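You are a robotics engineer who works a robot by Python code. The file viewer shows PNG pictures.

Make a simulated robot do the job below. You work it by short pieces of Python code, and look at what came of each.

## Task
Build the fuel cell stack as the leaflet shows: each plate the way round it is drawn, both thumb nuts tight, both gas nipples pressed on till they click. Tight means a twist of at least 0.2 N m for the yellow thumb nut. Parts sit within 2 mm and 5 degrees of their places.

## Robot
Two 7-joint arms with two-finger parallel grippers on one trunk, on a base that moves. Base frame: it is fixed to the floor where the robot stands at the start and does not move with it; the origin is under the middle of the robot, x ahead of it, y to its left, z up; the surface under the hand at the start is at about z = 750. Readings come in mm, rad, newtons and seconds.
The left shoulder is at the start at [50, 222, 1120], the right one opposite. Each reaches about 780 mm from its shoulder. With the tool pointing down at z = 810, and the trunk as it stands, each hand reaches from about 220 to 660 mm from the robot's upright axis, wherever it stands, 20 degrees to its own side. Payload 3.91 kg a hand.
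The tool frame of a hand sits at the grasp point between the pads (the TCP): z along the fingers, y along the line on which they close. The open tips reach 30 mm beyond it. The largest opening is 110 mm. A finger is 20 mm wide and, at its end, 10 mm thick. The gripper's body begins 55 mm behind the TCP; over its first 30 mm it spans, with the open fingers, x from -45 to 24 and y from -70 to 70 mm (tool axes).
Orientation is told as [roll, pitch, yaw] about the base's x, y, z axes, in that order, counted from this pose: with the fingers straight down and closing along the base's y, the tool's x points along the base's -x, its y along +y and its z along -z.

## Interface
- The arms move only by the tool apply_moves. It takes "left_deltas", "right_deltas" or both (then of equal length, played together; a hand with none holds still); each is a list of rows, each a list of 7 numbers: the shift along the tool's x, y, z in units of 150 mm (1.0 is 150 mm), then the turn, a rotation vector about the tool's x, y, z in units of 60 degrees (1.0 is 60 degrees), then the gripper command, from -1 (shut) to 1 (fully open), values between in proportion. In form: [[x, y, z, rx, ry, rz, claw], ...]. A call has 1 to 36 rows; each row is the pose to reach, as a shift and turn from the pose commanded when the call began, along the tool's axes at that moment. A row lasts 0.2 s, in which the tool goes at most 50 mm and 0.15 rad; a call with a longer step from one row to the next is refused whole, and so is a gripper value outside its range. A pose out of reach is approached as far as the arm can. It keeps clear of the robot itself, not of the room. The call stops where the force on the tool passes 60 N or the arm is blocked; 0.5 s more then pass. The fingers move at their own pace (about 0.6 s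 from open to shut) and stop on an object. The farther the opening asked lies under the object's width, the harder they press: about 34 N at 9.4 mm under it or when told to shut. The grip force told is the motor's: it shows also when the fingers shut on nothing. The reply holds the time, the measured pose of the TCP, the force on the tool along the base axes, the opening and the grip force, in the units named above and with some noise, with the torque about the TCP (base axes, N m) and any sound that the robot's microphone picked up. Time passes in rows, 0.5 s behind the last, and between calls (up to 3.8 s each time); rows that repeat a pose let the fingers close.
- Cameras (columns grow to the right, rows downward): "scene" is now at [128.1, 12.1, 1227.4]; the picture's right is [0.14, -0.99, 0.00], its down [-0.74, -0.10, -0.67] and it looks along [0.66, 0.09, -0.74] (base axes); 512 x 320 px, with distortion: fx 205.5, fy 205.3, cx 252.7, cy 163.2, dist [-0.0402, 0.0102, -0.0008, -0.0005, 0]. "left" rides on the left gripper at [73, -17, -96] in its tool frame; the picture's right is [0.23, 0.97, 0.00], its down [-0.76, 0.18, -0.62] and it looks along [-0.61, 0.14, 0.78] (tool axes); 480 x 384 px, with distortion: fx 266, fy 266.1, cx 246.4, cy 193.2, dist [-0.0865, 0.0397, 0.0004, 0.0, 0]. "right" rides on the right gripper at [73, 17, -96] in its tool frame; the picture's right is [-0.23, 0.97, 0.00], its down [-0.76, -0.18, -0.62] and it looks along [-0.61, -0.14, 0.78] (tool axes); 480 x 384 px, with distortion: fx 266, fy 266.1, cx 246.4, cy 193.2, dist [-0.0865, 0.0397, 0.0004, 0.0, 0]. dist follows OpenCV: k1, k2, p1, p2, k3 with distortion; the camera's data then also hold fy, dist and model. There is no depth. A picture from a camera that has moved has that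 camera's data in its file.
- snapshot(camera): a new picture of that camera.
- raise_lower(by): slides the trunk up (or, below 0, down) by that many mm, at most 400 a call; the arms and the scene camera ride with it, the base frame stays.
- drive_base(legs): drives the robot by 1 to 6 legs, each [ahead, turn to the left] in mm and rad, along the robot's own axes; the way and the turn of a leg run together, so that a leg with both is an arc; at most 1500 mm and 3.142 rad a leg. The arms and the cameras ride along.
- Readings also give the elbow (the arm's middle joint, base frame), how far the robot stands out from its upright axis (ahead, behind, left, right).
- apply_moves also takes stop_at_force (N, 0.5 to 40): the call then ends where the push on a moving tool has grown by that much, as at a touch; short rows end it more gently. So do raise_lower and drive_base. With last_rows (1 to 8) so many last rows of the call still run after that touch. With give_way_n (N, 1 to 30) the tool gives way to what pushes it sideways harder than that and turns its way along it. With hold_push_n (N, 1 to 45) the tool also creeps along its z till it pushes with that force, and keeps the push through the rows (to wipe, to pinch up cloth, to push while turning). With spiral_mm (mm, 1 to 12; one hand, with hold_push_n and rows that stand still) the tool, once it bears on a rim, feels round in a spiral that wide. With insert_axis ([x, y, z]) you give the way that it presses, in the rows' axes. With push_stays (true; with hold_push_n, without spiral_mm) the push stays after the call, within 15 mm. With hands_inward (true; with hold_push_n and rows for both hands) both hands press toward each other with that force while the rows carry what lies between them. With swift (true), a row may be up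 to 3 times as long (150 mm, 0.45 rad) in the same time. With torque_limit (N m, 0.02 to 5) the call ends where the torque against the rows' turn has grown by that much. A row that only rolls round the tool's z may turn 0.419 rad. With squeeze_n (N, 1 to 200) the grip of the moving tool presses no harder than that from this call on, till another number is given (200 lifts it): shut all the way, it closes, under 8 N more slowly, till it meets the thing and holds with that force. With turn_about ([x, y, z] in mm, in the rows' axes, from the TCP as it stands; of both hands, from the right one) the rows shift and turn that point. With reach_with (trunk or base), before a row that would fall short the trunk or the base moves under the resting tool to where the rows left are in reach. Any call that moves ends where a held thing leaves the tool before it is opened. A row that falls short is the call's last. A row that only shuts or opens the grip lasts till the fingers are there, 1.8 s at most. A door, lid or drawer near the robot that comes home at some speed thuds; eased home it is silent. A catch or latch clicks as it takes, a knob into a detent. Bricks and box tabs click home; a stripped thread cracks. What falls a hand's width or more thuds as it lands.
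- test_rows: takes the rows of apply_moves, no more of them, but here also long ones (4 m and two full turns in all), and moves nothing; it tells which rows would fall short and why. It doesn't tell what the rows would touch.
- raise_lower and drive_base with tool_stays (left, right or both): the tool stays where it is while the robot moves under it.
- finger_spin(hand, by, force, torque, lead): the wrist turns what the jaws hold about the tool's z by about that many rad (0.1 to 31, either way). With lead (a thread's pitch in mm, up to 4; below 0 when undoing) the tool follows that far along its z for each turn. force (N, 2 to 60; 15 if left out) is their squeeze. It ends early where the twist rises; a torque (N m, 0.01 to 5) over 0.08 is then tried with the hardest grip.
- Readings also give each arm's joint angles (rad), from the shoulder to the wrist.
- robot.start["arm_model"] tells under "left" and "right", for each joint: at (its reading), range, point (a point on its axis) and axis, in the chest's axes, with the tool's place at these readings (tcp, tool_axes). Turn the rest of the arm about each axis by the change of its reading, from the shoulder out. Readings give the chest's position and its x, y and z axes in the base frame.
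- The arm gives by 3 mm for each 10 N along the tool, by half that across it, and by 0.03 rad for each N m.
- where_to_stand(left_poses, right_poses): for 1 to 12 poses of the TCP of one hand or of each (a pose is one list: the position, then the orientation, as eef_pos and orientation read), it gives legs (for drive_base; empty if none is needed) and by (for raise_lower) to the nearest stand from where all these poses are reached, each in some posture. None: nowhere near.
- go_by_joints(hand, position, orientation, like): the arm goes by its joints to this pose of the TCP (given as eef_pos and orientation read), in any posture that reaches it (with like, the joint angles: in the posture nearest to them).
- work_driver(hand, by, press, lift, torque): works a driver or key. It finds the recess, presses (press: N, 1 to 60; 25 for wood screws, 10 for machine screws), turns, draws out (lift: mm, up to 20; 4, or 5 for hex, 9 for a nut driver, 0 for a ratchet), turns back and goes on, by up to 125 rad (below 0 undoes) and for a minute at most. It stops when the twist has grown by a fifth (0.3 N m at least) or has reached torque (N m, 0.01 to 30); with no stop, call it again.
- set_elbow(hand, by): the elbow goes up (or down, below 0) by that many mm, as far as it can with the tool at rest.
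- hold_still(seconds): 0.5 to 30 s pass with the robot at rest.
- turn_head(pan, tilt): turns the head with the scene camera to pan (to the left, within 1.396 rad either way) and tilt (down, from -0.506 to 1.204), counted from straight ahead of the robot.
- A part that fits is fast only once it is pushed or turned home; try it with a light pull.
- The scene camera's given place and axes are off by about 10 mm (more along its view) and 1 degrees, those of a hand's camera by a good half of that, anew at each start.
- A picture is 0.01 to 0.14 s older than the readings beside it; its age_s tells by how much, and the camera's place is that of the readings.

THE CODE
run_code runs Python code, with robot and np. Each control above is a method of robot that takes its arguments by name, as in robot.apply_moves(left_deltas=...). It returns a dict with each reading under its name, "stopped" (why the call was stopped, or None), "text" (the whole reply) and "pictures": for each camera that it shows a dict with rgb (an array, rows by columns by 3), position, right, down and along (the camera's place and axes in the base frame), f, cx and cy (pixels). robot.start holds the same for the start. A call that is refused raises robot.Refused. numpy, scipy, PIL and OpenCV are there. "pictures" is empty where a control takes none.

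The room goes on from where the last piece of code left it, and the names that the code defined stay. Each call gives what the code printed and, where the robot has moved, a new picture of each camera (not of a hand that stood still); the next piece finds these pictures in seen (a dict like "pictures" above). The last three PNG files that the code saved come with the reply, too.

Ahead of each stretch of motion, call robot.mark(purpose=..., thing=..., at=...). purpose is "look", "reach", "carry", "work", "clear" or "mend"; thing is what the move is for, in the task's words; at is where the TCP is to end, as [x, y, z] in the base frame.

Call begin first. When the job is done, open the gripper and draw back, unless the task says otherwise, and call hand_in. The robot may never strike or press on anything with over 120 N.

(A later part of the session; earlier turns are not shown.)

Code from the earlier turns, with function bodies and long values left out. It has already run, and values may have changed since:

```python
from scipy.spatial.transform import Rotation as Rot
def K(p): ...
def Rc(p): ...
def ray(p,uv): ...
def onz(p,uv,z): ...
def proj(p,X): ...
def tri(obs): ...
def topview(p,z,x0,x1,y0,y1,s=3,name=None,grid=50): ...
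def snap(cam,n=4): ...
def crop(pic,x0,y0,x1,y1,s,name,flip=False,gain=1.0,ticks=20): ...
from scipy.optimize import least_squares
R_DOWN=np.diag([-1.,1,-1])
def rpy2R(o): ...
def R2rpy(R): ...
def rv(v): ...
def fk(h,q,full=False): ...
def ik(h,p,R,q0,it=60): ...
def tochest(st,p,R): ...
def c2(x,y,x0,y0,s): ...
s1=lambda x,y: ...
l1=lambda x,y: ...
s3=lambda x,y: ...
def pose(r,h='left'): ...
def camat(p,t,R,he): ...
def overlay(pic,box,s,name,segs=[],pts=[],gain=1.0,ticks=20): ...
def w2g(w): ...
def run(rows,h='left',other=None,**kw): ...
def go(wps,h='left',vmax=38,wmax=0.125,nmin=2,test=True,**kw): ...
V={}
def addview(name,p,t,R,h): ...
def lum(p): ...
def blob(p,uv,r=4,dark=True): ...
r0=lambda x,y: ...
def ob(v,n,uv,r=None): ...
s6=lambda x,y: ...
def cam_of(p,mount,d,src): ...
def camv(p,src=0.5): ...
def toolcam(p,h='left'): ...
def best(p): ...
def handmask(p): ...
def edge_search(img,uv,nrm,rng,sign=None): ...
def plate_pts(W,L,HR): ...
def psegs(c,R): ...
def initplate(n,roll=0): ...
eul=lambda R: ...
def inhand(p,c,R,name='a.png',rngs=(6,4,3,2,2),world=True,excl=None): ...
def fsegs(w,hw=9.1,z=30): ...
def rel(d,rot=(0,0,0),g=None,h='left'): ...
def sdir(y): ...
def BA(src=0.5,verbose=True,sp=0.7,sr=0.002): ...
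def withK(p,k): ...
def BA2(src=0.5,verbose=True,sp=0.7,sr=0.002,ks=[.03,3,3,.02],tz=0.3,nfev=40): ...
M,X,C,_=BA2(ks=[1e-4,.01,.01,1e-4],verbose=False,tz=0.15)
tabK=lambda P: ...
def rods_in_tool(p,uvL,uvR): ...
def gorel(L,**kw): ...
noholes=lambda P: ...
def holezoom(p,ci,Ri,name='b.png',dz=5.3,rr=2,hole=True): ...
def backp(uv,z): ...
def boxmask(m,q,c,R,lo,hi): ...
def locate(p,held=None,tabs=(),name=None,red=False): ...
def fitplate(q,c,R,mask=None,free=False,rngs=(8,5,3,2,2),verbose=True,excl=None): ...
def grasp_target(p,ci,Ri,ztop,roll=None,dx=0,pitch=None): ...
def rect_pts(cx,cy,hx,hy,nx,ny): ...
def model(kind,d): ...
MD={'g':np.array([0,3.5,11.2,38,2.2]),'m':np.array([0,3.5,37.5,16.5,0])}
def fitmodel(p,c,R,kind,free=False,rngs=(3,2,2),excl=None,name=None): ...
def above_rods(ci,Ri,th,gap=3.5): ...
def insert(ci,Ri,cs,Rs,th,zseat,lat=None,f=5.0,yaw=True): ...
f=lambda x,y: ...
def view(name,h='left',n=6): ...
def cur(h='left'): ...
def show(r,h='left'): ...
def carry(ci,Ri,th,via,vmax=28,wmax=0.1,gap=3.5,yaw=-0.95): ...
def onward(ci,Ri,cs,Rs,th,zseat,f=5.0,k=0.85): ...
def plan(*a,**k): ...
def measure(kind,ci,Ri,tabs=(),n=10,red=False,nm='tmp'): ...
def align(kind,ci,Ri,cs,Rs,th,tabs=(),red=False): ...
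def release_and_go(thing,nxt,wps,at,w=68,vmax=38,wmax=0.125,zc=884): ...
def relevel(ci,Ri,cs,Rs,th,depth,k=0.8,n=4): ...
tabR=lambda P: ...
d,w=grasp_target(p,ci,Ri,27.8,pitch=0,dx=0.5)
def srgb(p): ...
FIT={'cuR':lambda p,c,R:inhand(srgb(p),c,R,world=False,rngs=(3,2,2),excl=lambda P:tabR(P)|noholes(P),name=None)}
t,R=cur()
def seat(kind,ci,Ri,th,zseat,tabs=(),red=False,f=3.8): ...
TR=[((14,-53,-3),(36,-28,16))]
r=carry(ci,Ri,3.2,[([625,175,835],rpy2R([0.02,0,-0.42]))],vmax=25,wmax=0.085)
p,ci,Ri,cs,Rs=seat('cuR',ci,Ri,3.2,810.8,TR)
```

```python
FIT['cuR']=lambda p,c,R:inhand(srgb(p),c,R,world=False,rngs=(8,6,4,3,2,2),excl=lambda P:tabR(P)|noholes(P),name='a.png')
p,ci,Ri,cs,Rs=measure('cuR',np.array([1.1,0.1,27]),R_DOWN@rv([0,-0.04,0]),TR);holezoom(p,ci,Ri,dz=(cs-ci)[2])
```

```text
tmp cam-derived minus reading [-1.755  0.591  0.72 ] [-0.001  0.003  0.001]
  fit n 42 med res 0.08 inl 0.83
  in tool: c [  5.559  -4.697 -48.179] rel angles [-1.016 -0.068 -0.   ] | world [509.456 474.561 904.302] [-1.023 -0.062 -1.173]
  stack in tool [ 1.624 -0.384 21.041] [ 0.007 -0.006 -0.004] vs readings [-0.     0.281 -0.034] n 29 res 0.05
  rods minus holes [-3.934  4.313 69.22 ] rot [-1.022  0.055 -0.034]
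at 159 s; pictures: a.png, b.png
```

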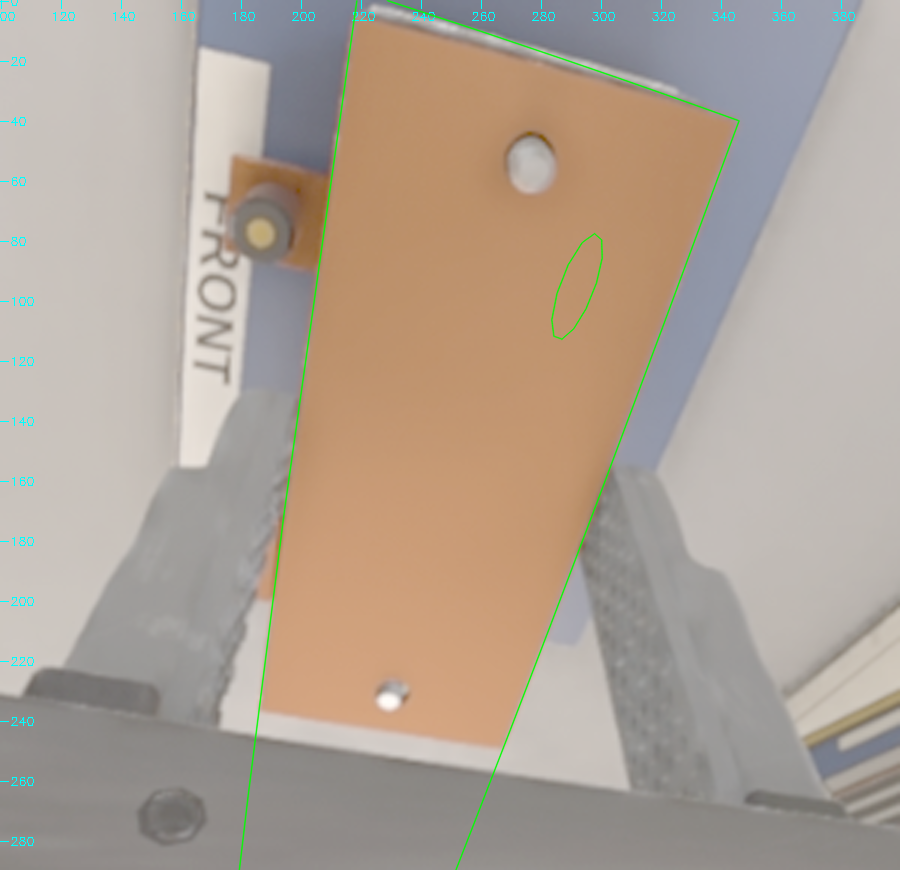

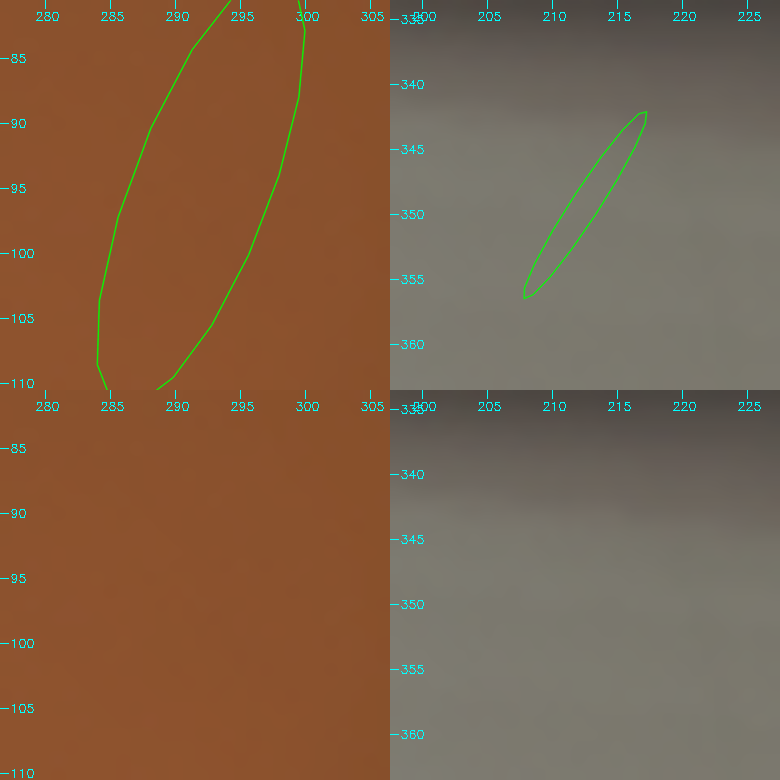

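```python
def pnp(p,uvs,c0):
    q=toolcam(p);Pm=np.array([[-65,-28,0],[-65,28,0],[65,-28,0],[65,28,0.]])
    s=least_squares(lambda x:np.r_[(proj(q,x[:3]+Pm@(R_DOWN@rv(x[3:])).T)-uvs).ravel(),x[3]/0.03],np.r_[c0,0,0,0]);print(s.x,s.fun);return s.x[:3],R_DOWN@rv(s.x[3:])
f=lambda x,y:c2(x,y,100,0,3)
ci,Ri=pnp(p,np.array([f(352,19),f(733,122),f(259,710),f(504,749)]),[1,0,27])
FIT['cuR']=lambda p,c,R:inhand(srgb(p),c,R,world=False,rngs=(1.5,1.5),excl=lambda P:tabR(P)|noholes(P),name='a.png')
p,ci,Ri,cs,Rs=measure('cuR',ci,Ri,TR);holezoom(p,ci,Ri,dz=(cs-ci)[2])
```

```text
[ 0.673  0.084 27.812  0.006 -0.077  0.004] [ 0.047  0.175  0.085 -0.21   0.026  0.154 -0.231 -0.123  0.208]
tmp cam-derived minus reading [-1.755  0.591  0.72 ] [-0.001  0.003  0.001]
  fit n 77 med res 0.08 inl 0.96
  in tool: c [ 1.187 -0.082 27.635] rel angles [ 0.042 -0.071 -0.   ] | world [514.751 472.542 828.434] [ 0.036 -0.065 -1.174]
  stack in tool [ 1.253 -0.688 20.376] [ 0.007 -0.006 -0.004] vs readings [-0.371 -0.023 -0.699] n 50 res 0.04
  rods minus holes [ 0.066 -0.606 -7.259] rot [0.035 0.065 0.005]
at 159 s; pictures: a.png, b.png
```

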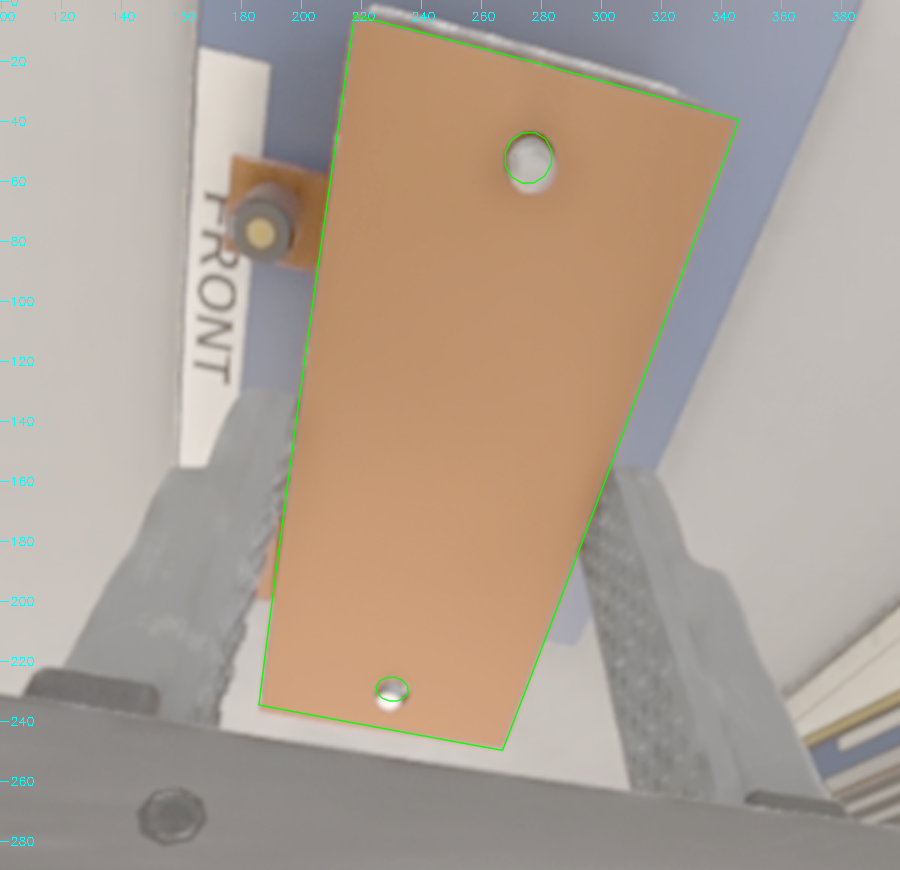

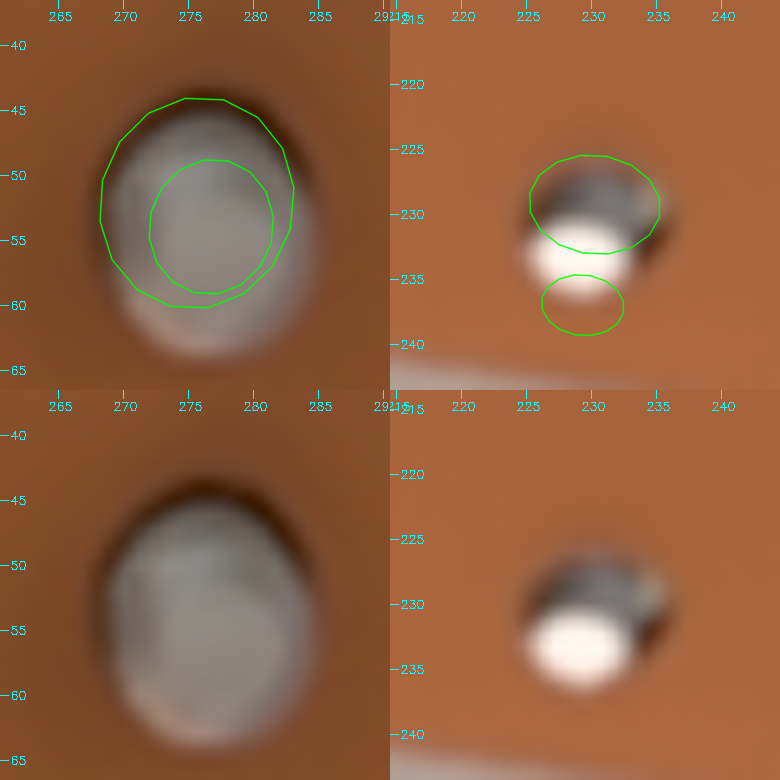

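```python
ci=np.array([0.8,0.09,27.2]);Ri=R_DOWN@rv([0.003,-0.077,0.001])
r=relevel(ci,Ri,cs,Rs,3.2,7.0,n=3)
FIT['fix']=lambda p,c,R:(c,R)
p,ci,Ri,cs,Rs=measure('fix',ci,Ri,TR);holezoom(p,ci,Ri,dz=(cs-ci)[2])
overlay(toolcam(p),(100,0,400,290),3,'a.png',psegs(ci,Ri),gain=1.4);
```

```text
turn [-0.004  0.071  0.005] shift [ 0.438 -0.601 -3.021]
t 159.7 | eef_pos [516.2, 469.8, 859.5] | orientation [-0.004, 0.079, -1.183] | ft_force [0.2, -0.7, -2.4] | torque [-0.01, -0.05, 0.01] | width 55.4 | gripper_force 33.5 
tmp cam-derived minus reading [-0.628  0.73  -0.1  ] [-0.     0.004  0.002]
  stack in tool [ 1.155 -0.235 24.076] [ 0.006 -0.08   0.003] vs readings [ 0.09   0.312 -0.541] n 49 res 0.06
  rods minus holes [ 0.355 -0.325 -3.124] rot [-0.003 -0.003 -0.002]
at 160 s; pictures: scene, left, b.png, a.png
```

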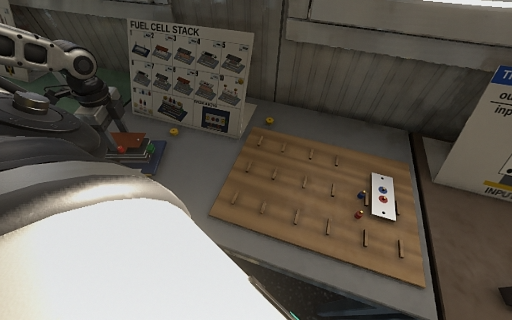

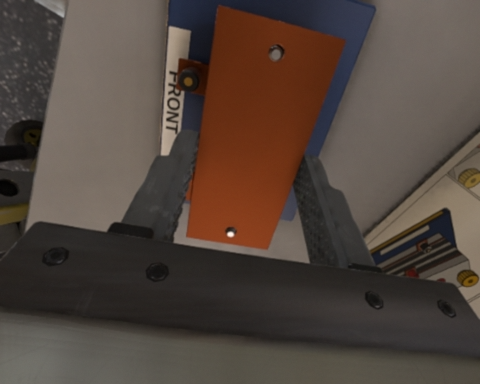

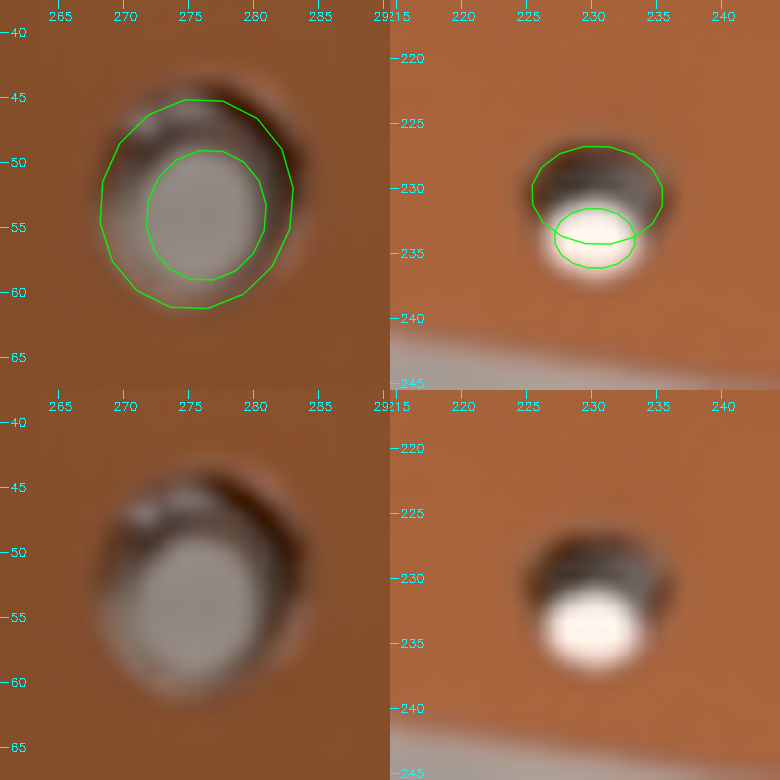

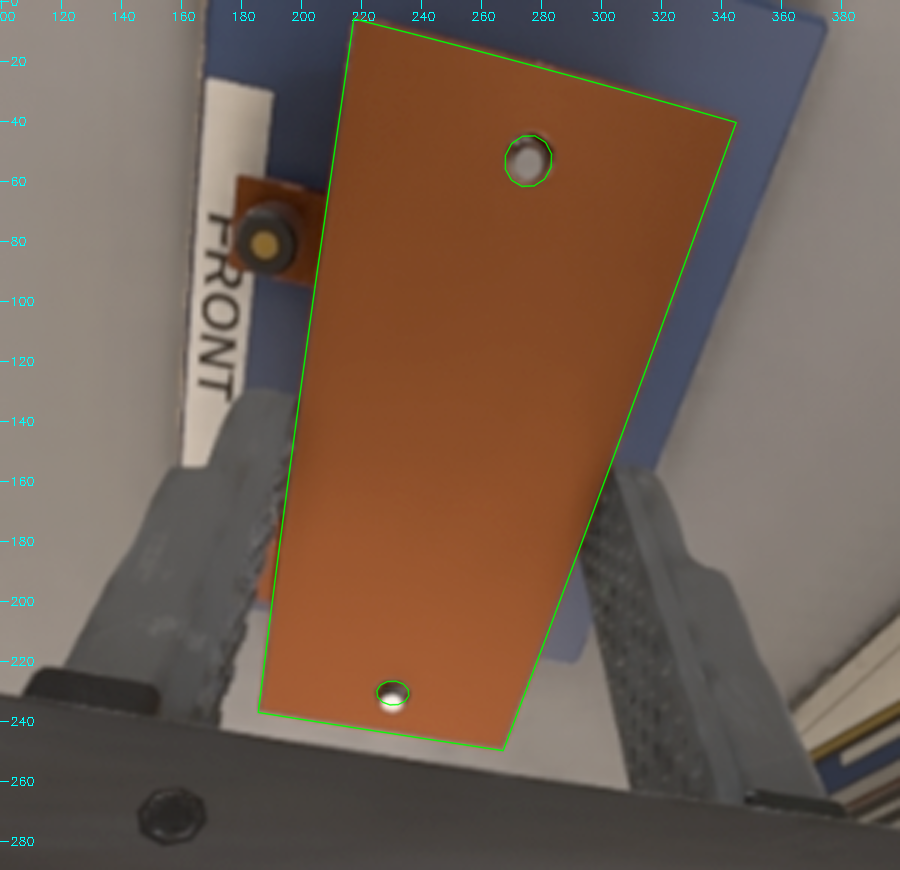

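```python
r=insert(ci,Ri,cs,Rs,3.2,810.8,lat=[-0.1,-0.3,0],yaw=False,f=4)
p,ci,Ri,cs,Rs=measure('fix',ci,Ri,TR);print(3.2+(cs-ci)@Rs[:,2])
overlay(toolcam(p),(100,0,400,290),3,'a.png',psegs(ci,Ri),gain=1.4);
```

```text
lateral [-0.1 -0.3  0. ] gap -6.3 total 17.9 11
t 161.1 | eef_pos [515.7, 469.2, 855.7] | orientation [-0.002, 0.074, -1.181] | ft_force [0.0, -0.1, -2.0] | torque [0.01, -0.04, -0.01] | width 55.4 | gripper_force 33.8 | STOP stopped in row 4 (left hand): the force on the tool changed by as much as was asked; the commanded pose now lies on the row's line, as far along as the tool got
  went 3.750011917335769
tmp cam-derived minus reading [-1.684  1.336  0.58 ] [-0.002  0.001 -0.   ]
  stack in tool [ 1.371  0.287 21.194] [ 0.003 -0.074  0.002] vs readings [ 0.008 -0.148  0.048] n 48 res 0.05
  rods minus holes [ 0.571  0.197 -6.006] rot [ 0.     0.003 -0.002]
9.23140693379209
at 161 s; pictures: scene, a.png
```

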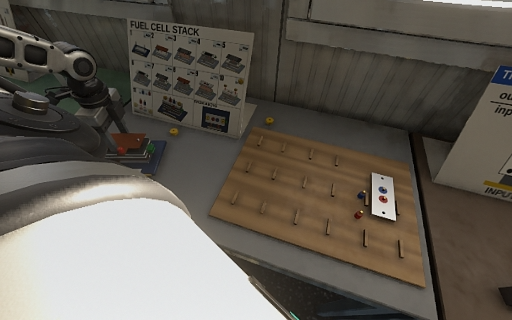

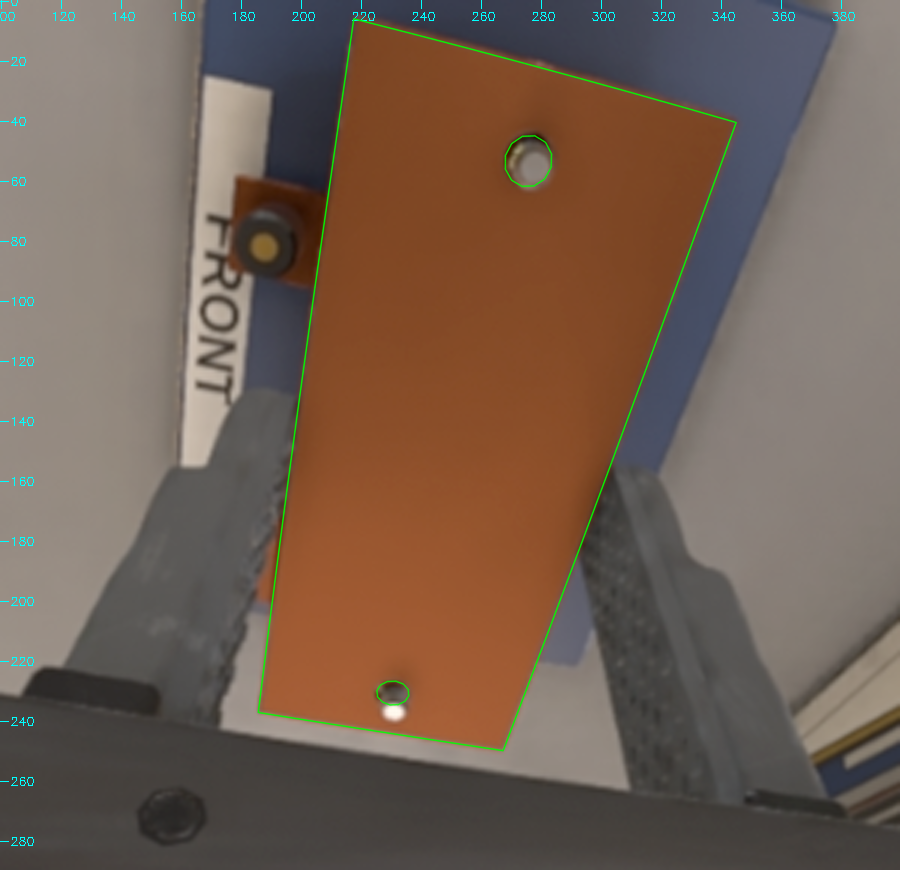

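```python
r=insert(ci,Ri,cs,Rs,3.2,810.8,lat=[0.0,0.1,0],yaw=False,f=5)
p,ci,Ri,cs,Rs=measure('fix',ci,Ri,TR);print(3.2+(cs-ci)@Rs[:,2])
overlay(toolcam(p),(100,0,400,290),3,'a.png',psegs(ci,Ri),gain=1.4);
```

```text
lateral [0.  0.1 0. ] gap -9.2 total 15.0 9
t 162.2 | eef_pos [515.8, 469.3, 855.2] | orientation [-0.002, 0.074, -1.181] | ft_force [-0.6, 0.2, 0.6] | torque [-0.11, -0.07, -0.01] | width 55.4 | gripper_force 33.7 | STOP stopped in row 3 (left hand): the force on the tool changed by as much as was asked; the commanded pose now lies on the row's line, as far along as the tool got
  went 0.7899648838830444
tmp cam-derived minus reading [-1.624  1.272  0.68 ] [-0.002  0.001 -0.   ]
  stack in tool [ 1.42   0.101 20.695] [ 0.002 -0.073  0.002] vs readings [ 0.038 -0.183 -0.001] n 49 res 0.05
  rods minus holes [ 0.62   0.011 -6.505] rot [ 0.     0.004 -0.002]
9.733088627113691
at 162 s; pictures: scene, a.png
```

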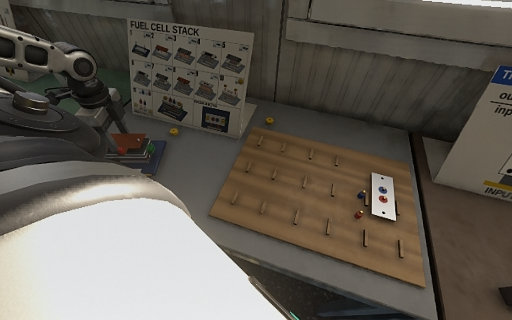

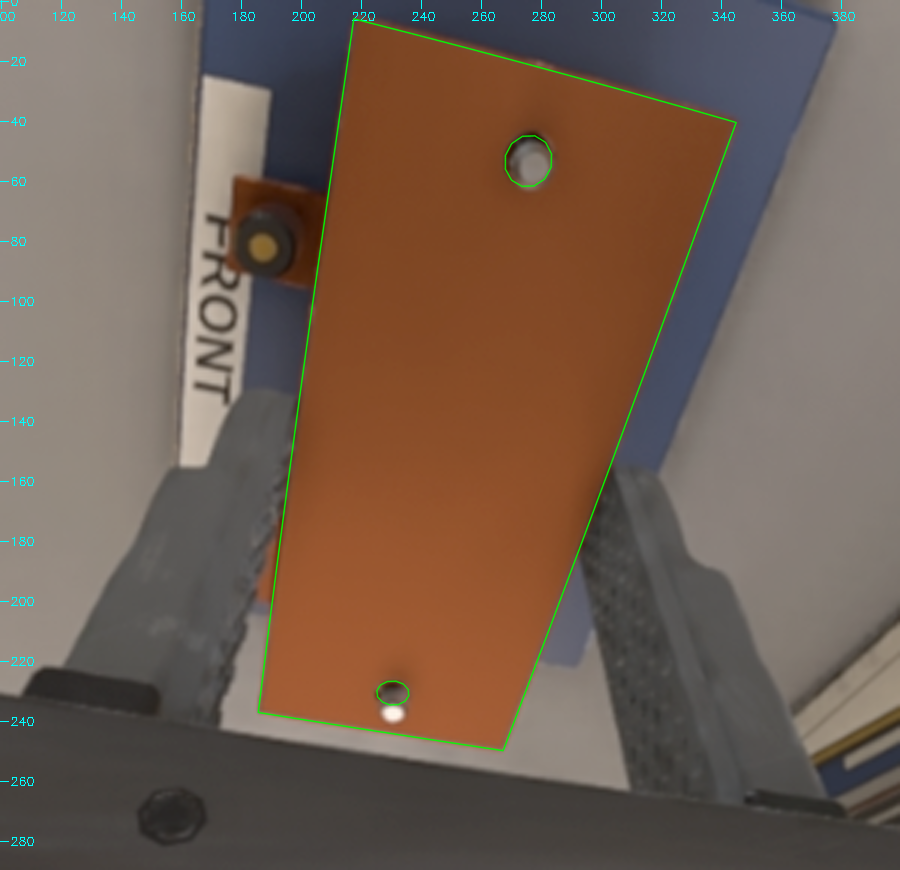

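```python
p=view('tmp',n=24);holezoom(p,ci,Ri,dz=-6.3)
q=toolcam(p);u=blob(p,(230.5,237.5),4.5,dark=False);print(u,proj(q,[cs+53*Rs[:,0],cs-53*Rs[:,0]]))
```

```text
tmp cam-derived minus reading [-1.624  1.272  0.68 ] [-0.002  0.001 -0.   ]
[230.517 237.442] [[230.269 237.242]
 [277.234  54.727]]
at 162 s; pictures: b.png
```

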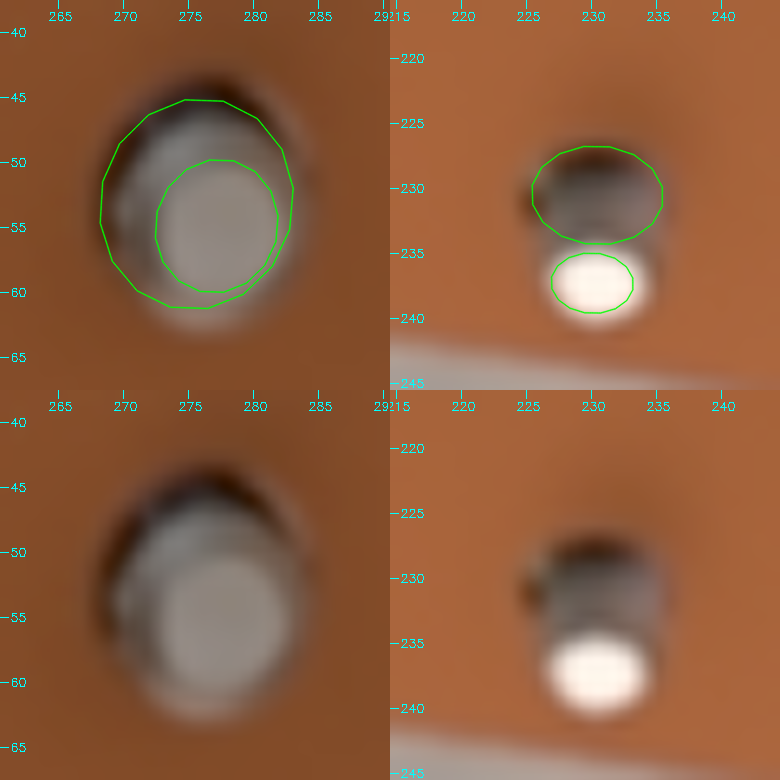

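```python
ci=ci+[0.4,-0.05,0]
dn=-Rs[:,2];l=np.array([-0.5,0.2,0])
r=run([rel(l+dn*z) for z in (-0.8,-0.8,0.4,2,4.5,8,11,13,14.5,16,17.5,19)],stop_at_force=4.5)
p,ci,Ri,cs,Rs=measure('fix',ci,Ri,TR);print(3.2+(cs-ci)@Rs[:,2])
overlay(toolcam(p),(100,0,400,290),3,'a.png',psegs(ci,Ri),gain=1.4);
```

```text
t 163.7 | eef_pos [515.9, 469.3, 855.5] | orientation [-0.002, 0.074, -1.181] | ft_force [0.0, 0.0, -0.9] | torque [-0.01, -0.02, -0.04] | width 55.4 | gripper_force 34.5 | STOP stopped in row 5 (left hand): the force on the tool changed by as much as was asked; the commanded pose now lies on the row's line, as far along as the tool got
tmp cam-derived minus reading [-1.709  1.324  0.568] [-0.002  0.001 -0.   ]
  stack in tool [ 1.399  0.079 20.932] [ 0.003 -0.073  0.002] vs readings [ 0.036 -0.15  -0.007] n 49 res 0.05
  rods minus holes [ 0.199  0.039 -6.268] rot [ 0.     0.004 -0.001]
9.46559456336816
at 164 s; pictures: scene, a.png
```

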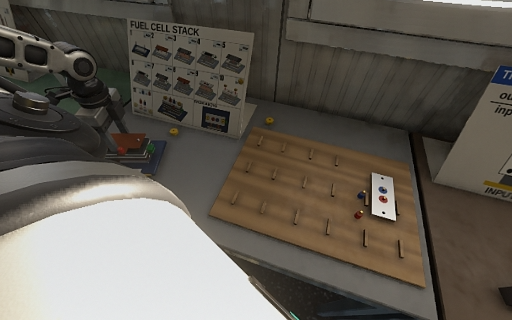

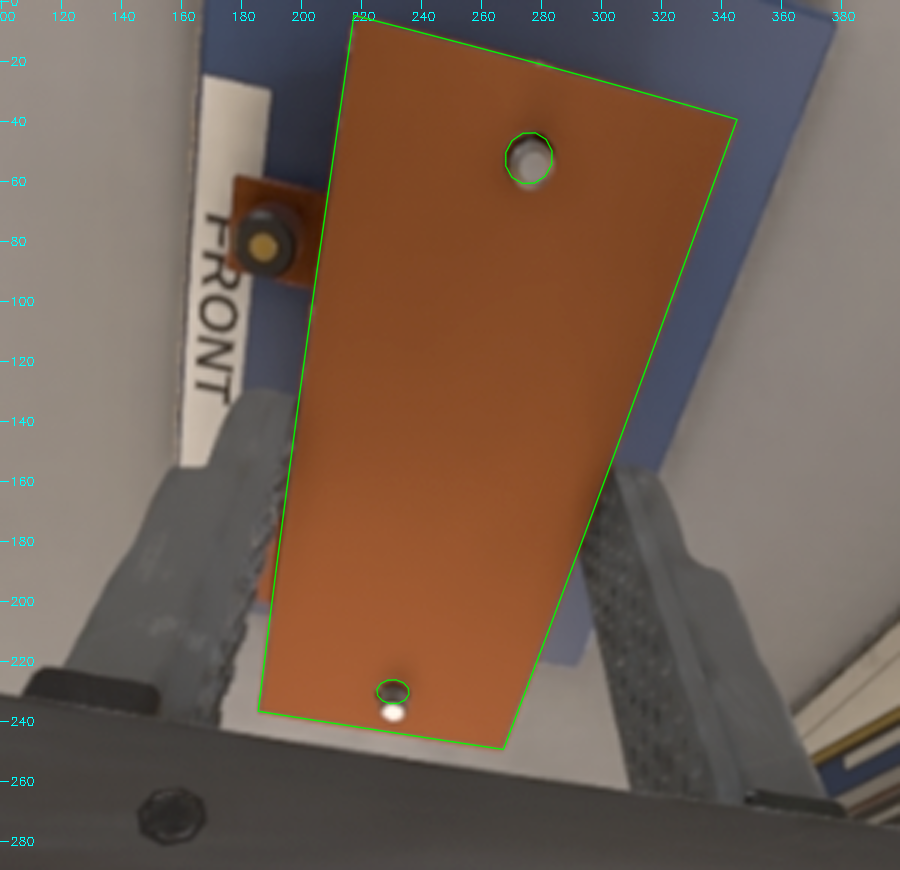

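```python
ex=-Rs[:,0]
r=run([rel(ex*x+[0,y,0]+dn*z) for x,y,z in ((-.3,0,0.3),(-.6,.1,0.6),(-.9,.2,0.8),(-1.2,.2,1.0),(-1.0,.1,1.6),(-.7,.1,3),(-.6,.1,5.5),(-.6,.1,9),(-.6,.1,12),(-.6,.1,13.5),(-.6,.1,15),(-.6,.1,16.5),(-.6,.1,18))],stop_at_force=4.5)
p,ci,Ri,cs,Rs=measure('fix',ci,Ri,TR);print(3.2+(cs-ci)@Rs[:,2])
overlay(toolcam(p),(100,0,400,290),3,'a.png',psegs(ci,Ri),gain=1.4);
```

```text
t 166.9 | eef_pos [516.6, 468.8, 840.8] | orientation [-0.002, 0.074, -1.181] | ft_force [-0.4, 0.5, -2.1] | torque [0.06, 0.01, -0.01] | width 55.4 | gripper_force 33.8 | STOP stopped in row 13 (left hand): the force on the tool changed by as much as was asked; the commanded pose now lies on the row's line, as far along as the tool got
tmp cam-derived minus reading [-0.779  0.214  1.545] [-0.002  0.002 -0.001]
  stack in tool [ 3.644 -0.472  7.033] [ 0.003 -0.073  0.003] vs readings [-0.172  0.019  0.16 ] n 48 res 0.05
  rods minus holes [  2.444  -0.512 -20.167] rot [ 0.     0.004 -0.002]
23.493859531450873
at 167 s; pictures: scene, left, a.png
```

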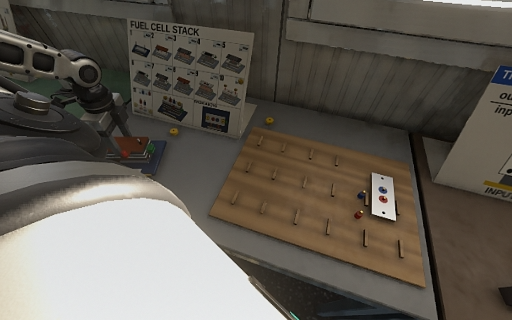

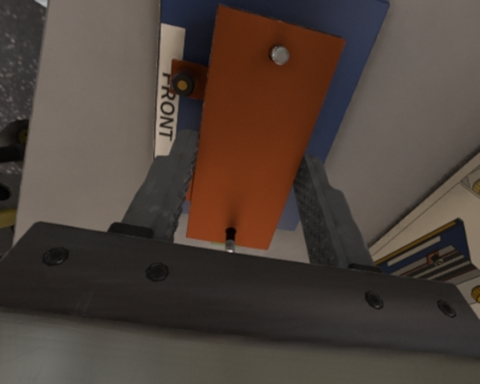

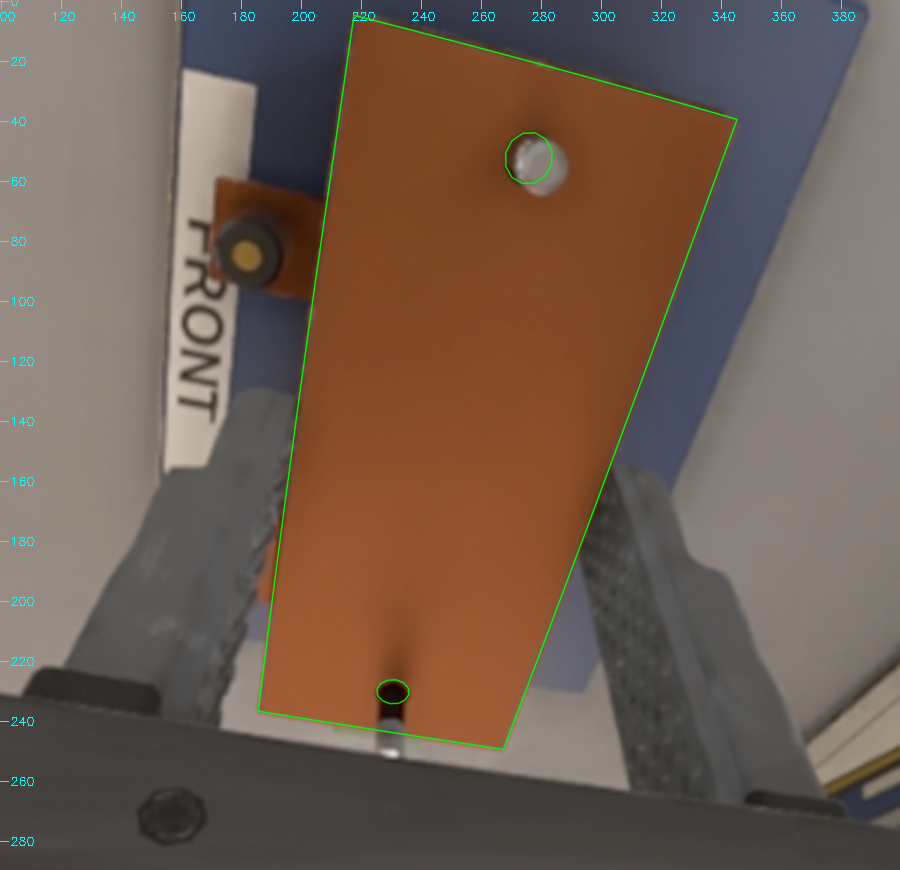

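```python
c,Rp=initplate('top',0);Rg=Rp@R_DOWN
r=release_and_go('copper plate with the red terminal','end plate',[([590,120,884],rpy2R([0,0,-0.55])),(c+Rp@[3,6,70],Rg,w2g(64)),(c+Rp@[3,0,62],Rg,w2g(64))],c+Rp[:,2]*27)
p=view('T1')
ci,Ri=inhand(p,c,Rp,rngs=(6,4,3,2,2))
```

```text
21 every row is in reach
t 167.4 | eef_pos [516.1, 467.5, 841.3] | orientation [-0.002, 0.074, -1.181] | ft_force [0.2, -0.3, 0.3] | torque [0.0, 0.03, 0.02] | width 68.6 | gripper_force 0.0 
   left_mean force : [-0.11, -0.32, -0.42]
t 172.1 | eef_pos [662.4, -226.9, 828.8] | orientation [0.001, 0.004, 0.06] | ft_force [-0.5, 0.1, -0.5] | torque [0.01, -0.02, 0.0] | width 65.3 | gripper_force 0.1 
T1 cam-derived minus reading [-1.248 -0.98   0.623] [-0.001 -0.    -0.003]
  fit n 152 med res 0.20 inl 0.89
  in tool: c [ 0.85   0.341 60.352] rel angles [-0.015 -0.015 -0.001] | world [ 660.665 -227.081  768.763] [-0.015 -0.011  0.058]
at 172 s; pictures: scene, left, a.png
```

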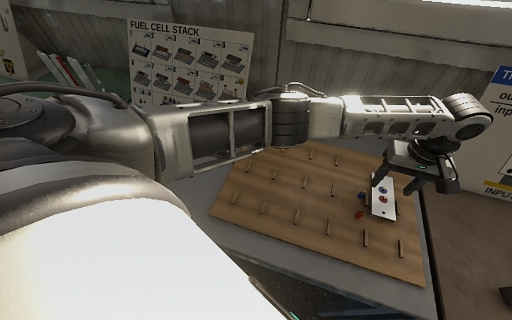

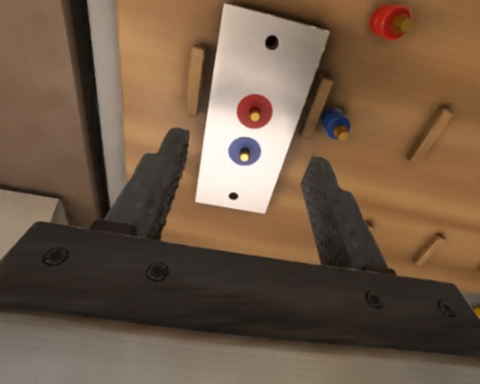

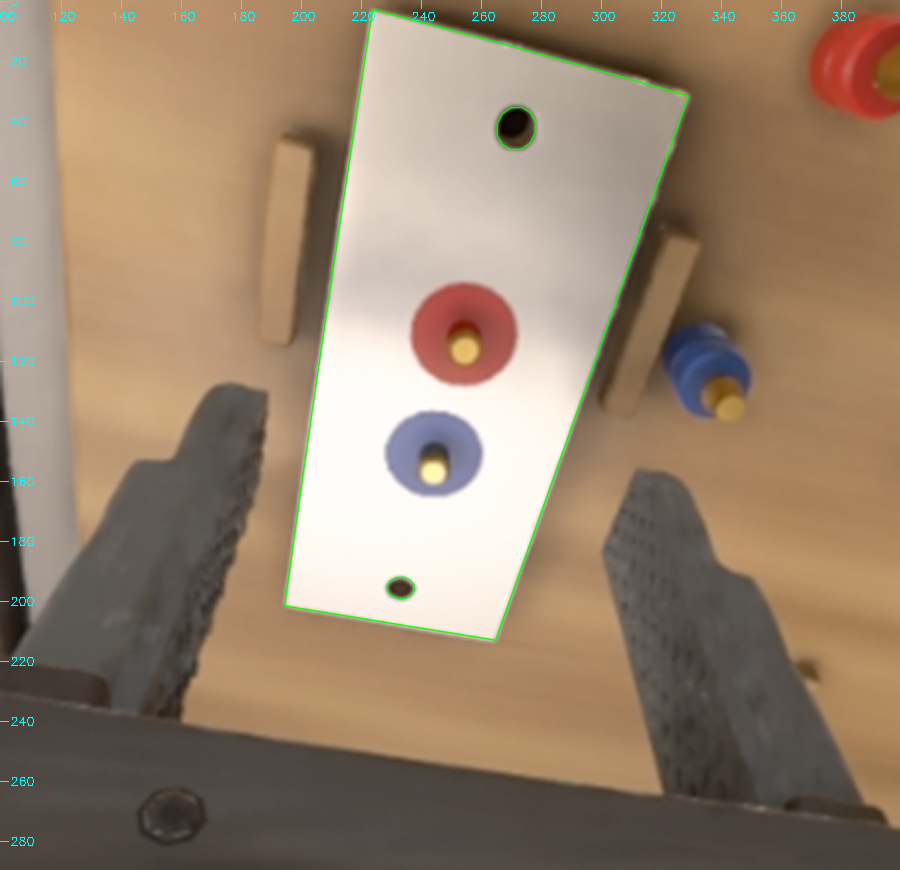

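```python
_model=model
def model(kind,d):
    P,T,k,w=_model(kind,d)
    if kind=='t':
        a=np.arange(32)*np.pi/16
        for s in (1,-1):
            P=np.vstack([P,np.c_[s*d[2]+d[3]*np.cos(a),d[3]*np.sin(a),0*a]]);T=np.vstack([T,np.c_[-np.sin(a),np.cos(a),0*a]]);k=np.r_[k,[3]*32];w=np.r_[w,[1.5]*32]
    return P,T,k,w
MD['t']=np.array([0,3.5,14,10,0.])
ci,Ri,dm=fitmodel(p,ci,Ri,'t',True,rngs=(3,3,2,2));T1=p
q=toolcam(p);f=lambda x,y:c2(x,y,100,0,3)
def onplate(p,c,R,uv,z=0):
    q=toolcam(p);d=ray(q,uv)@R;o=R.T@(q['position']-c);return o+d*((z-o[2])/d[:,2])[:,None]
print('ribs',onplate(p,ci,Ri,[f(258,342),f(292,346),f(602,412),f(632,418)],-4))
print('studs z for x=-14,14:',[(z,onplate(p,ci,Ri,[f(464,350),f(433,471)],z)[:,:2].ravel()) for z in (5,6,7,8,9,10)])
g6=lambda x,y:c2(x,y,100,0,3)
print('blue tip',tri([(camv(p),f(731,407)),(C['R2'],np.array([333.3,125.7])),(C['R0'],r0(1023,238))]))
print('red tip',tri([(camv(V['M5']),f(151,117)),(camv(p),np.array([406,24.])),(C['R2'],np.array([315,81.5])),(C['R0'],r0(1064,342))]))
print('blue base',onz(camv(p),f(696,350),758.3),onplate(p,ci,Ri,[f(696,350)],-12))
```

```text
n 216 res 0.09 in tool [ 1.205  0.2   58.81 ] [-0.01  -0.001  0.001] | world [ 660.326 -227.243  770.307] [-0.01   0.003  0.06 ] [-0.618  3.692 14.027 10.94   0.   ]
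ribs [[ -2.152 -40.974  -4.   ]
 [ -2.752 -33.925  -4.   ]
 [ -2.399  34.374  -4.   ]
 [ -2.517  41.398  -4.   ]]
studs z for x=-14,14: [(5, array([-13.045,   0.198,  15.213,   0.134])), (6, array([-13.434,   0.073,  14.637,   0.009])), (7, array([-13.822,  -0.052,  14.061,  -0.115])), (8, array([-14.211,  -0.177,  13.485,  -0.24 ])), (9, array([-14.599,  -0.303,  12.909,  -0.365])), (10, array([-14.988,  -0.428,  12.333,  -0.49 ]))]
blue tip (array([ 640.347, -175.191,  783.743]), [array([0. , 0.2]), array([-0.1, -0.1]), array([0., 0.])])
red tip (array([ 581.135, -173.922,  784.125]), [array([2.6, 0.4]), array([-0.2,  2.4]), array([-0.4, -0. ]), array([0.1, 0.3])])
blue base [[ 639.05  -176.332  758.3  ]] [[-18.017  52.398 -12.   ]]
at 172 s; pictures: none, as the robot has not moved
```

```python
MD['t']=np.array([-0.5,3.6,14,11,0.])
d,w=grasp_target(p,ci,Ri,29.5,roll=0,pitch=0,dx=1.5);print(d,w)
r=gorel([(d-[0,0,10],w),(d,w)],vmax=10)
p=view('T2');ci,Ri=fitmodel(p,np.array([1.5,0,29.5]),R_DOWN.copy(),'t',rngs=(6,4,3,2,2))
assert abs(ci[2]-29.5)<2.5 and abs(ci[1])<3
r=run([rel([0,0.7*ci[1]*min(1,i/2),0.9*i],g=w2g(62)) for i in range(1,11)],stop_at_force=2.2)
p=view('T3');ci,Ri=fitmodel(p,np.array([ci[0],0,26.]),Ri,'t',rngs=(6,4,3,2,2),name='a.png')
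```

```text
[-0.178  0.218 29.304] [ 0.001 -0.004 -0.001]
t 173.4 | eef_pos [663.0, -226.6, 799.9] | orientation [0.003, 0.004, 0.06] | ft_force [0.6, -0.4, -0.2] | torque [0.0, -0.03, 0.03] | width 65.3 | gripper_force 0.0 
T2 cam-derived minus reading [-1.894 -0.076  1.082] [-0.001 -0.     0.   ]
  n 216 res 0.11 in tool [ 1.508  0.502 29.896] [-0.012 -0.002  0.   ] | world [ 660.399 -226.157  770.552] [-0.009  0.002  0.061] 
t 175.3 | eef_pos [660.8, -225.9, 795.6] | orientation [0.003, 0.004, 0.06] | ft_force [-0.3, 0.0, 0.4] | torque [-0.06, 0.01, 0.0] | width 62.3 | gripper_force 0.0 | STOP stopped in row 7 (left hand): the force on the tool changed by as much as was asked; the commanded pose now lies on the row's line, as far along as the tool got
T3 cam-derived minus reading [-0.539 -0.652  1.309] [-0.003 -0.003 -0.001]
  n 203 res 0.10 in tool [ 0.515 -0.05  26.313] [-0.008 -0.002  0.   ] | world [ 659.948 -226.271  769.943] [-0.006  0.001  0.06 ]
at 175 s; pictures: scene, left, a.png
```

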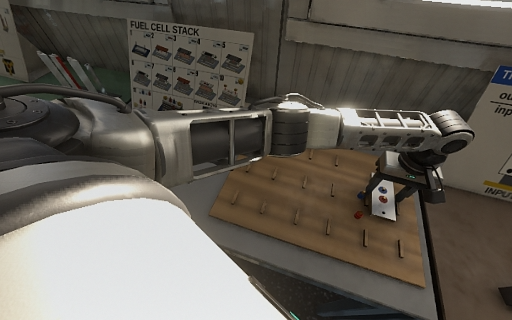

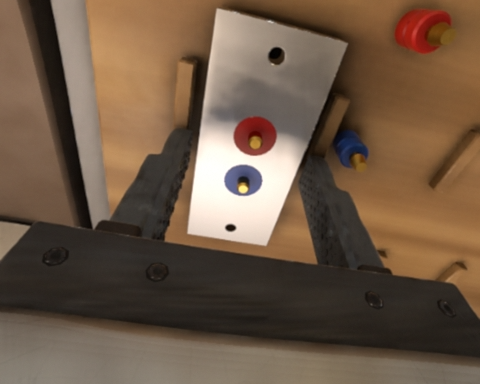

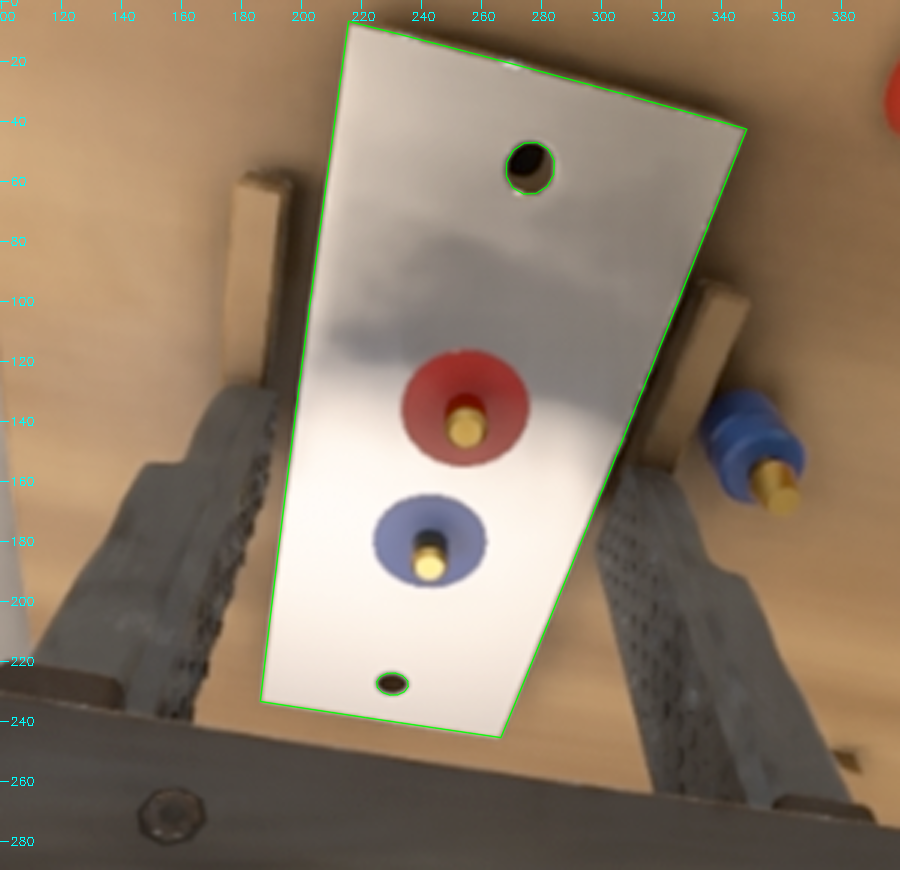

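```python
r=run([rel([0,0,0.2],g=-1)]*2)
t,R=cur()
robot.mark(purpose='carry',thing='end plate',at=[514.1,472.7,852])
r=go([(t+[0,0,16],R)],vmax=7)
p=view('T4');ci,Ri=fitmodel(p,ci,Ri,'t',rngs=(4,3,2,2))
```

```text
t 176.2 | eef_pos [660.8, -226.0, 795.9] | orientation [0.003, 0.004, 0.06] | ft_force [0.8, 1.5, 2.7] | torque [0.01, -0.01, 0.01] | width 55.4 | gripper_force 34.0 
t 177.4 | eef_pos [662.3, -226.7, 812.8] | orientation [0.003, 0.004, 0.06] | ft_force [0.3, 0.0, -1.8] | torque [0.01, -0.03, 0.01] | width 55.4 | gripper_force 33.7 
T4 cam-derived minus reading [-0.793 -0.411  0.158] [-0.003 -0.001  0.001]
  n 185 res 0.12 in tool [ 0.533  0.05  26.288] [-0.007 -0.001  0.001] | world [ 661.266 -226.848  786.594] [-0.005  0.003  0.061]
at 177 s; pictures: scene, left
```

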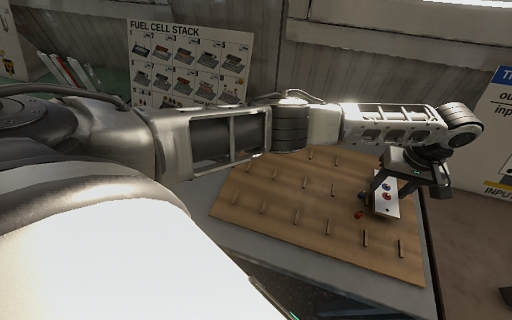

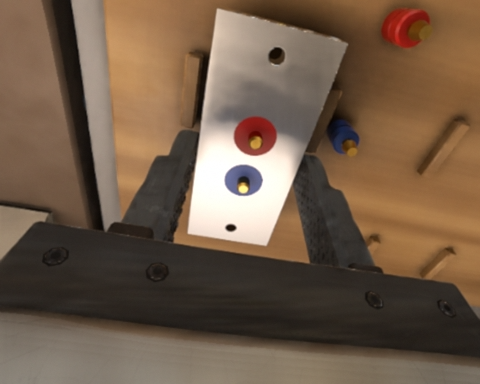

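```python
def insert(ci,Ri,cs,Rs,th,zseat,lat=None,f=5.0,yaw=True):
    dn=-Rs[:,2];e=cs-ci;h=e@dn;l=e-h*dn if lat is None else np.array(lat,float)
    gap=h-th;tot=gap+(835-zseat);zs=[];z=0
    while z<tot+4:
        z+=1.0 if z<1 else 2.5 if z<gap+5 else 1.4 if z<gap+10.5 else 5 if z<tot-9 else 3 if z<tot-4 else 1.5;zs.append(z)
    print('lateral',l,'gap %.1f total %.1f'%(gap,tot),len(zs))
    t0=cur()[0];r=run([rel(l+dn*z) for z in zs],stop_at_force=f);print('  went',t0[2]-cur()[0][2]);return r
t,R=cur()
r=carry(ci,Ri,12,[(t+[0,4,28],R),([605,60,856],rpy2R([0,0,-0.45]))],vmax=28,wmax=0.085)
assert r['stopped'] is None
p,ci,Ri,cs,Rs=measure('t',ci,Ri,red=True)
_,ci,Ri,cs,Rs=align('t',ci,Ri,cs,Rs,12,(),True)
e=cs-ci;r=insert(ci,Ri,cs,Rs,12,814,lat=0.6*(e-(e@Rs[:,2])*Rs[:,2]),f=3.8)
p,ci,Ri,cs,Rs=measure('t',ci,Ri,red=True);print(12+(cs-ci)@Rs[:,2])
```

```text
28 every row is in reach
t 183.4 | eef_pos [513.7, 471.7, 875.3] | orientation [0.015, 0.005, -1.179] | ft_force [-1.0, 0.7, -2.3] | torque [-0.01, 0.0, 0.04] | width 55.4 | gripper_force 33.8 
tmp cam-derived minus reading [-0.799  0.641 -1.266] [-0.    -0.    -0.001]
  n 151 res 0.10 in tool [ 0.453  0.079 26.459] [-0.01  -0.005 -0.001] | world [513.518 472.737 848.215] [ 0.005 -0.    -1.18 ] 
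  stack in tool [-0.047  0.388 39.228] [-0.015 -0.005  0.   ] vs readings [-0.18  -0.017 -0.45 ] n 56 res 0.05
  rods minus holes [-0.5    0.309 12.77 ] rot [ 0.005  0.    -0.001]
lateral [-0.442  0.5    0.005] yaw -0.0011 gap 0.8
lateral [-0.265  0.3    0.003] gap 0.8 total 21.8 14
t 185.6 | eef_pos [512.6, 471.8, 863.9] | orientation [0.013, 0.003, -1.179] | ft_force [0.1, -0.6, -2.1] | torque [-0.01, -0.01, -0.02] | width 55.4 | gripper_force 33.8 | STOP stopped in row 9 (left hand): the force on the tool changed by as much as was asked; the commanded pose now lies on the row's line, as far along as the tool got
  went 10.767033071314017
tmp cam-derived minus reading [0.514 1.624 1.785] [-0.001  0.    -0.   ]
  n 151 res 0.09 in tool [ 0.466  0.075 26.426] [-0.01  -0.004 -0.   ] | world [513.034 473.258 838.37 ] [ 0.003 -0.002 -1.179] 
  stack in tool [-0.1    0.4   30.237] [-0.013 -0.002  0.   ] vs readings [ 0.364 -0.405  0.433] n 54 res 0.06
  rods minus holes [-0.566  0.325  3.811] rot [ 0.003  0.002 -0.   ]
8.192458895750745
at 186 s; pictures: scene, left
```

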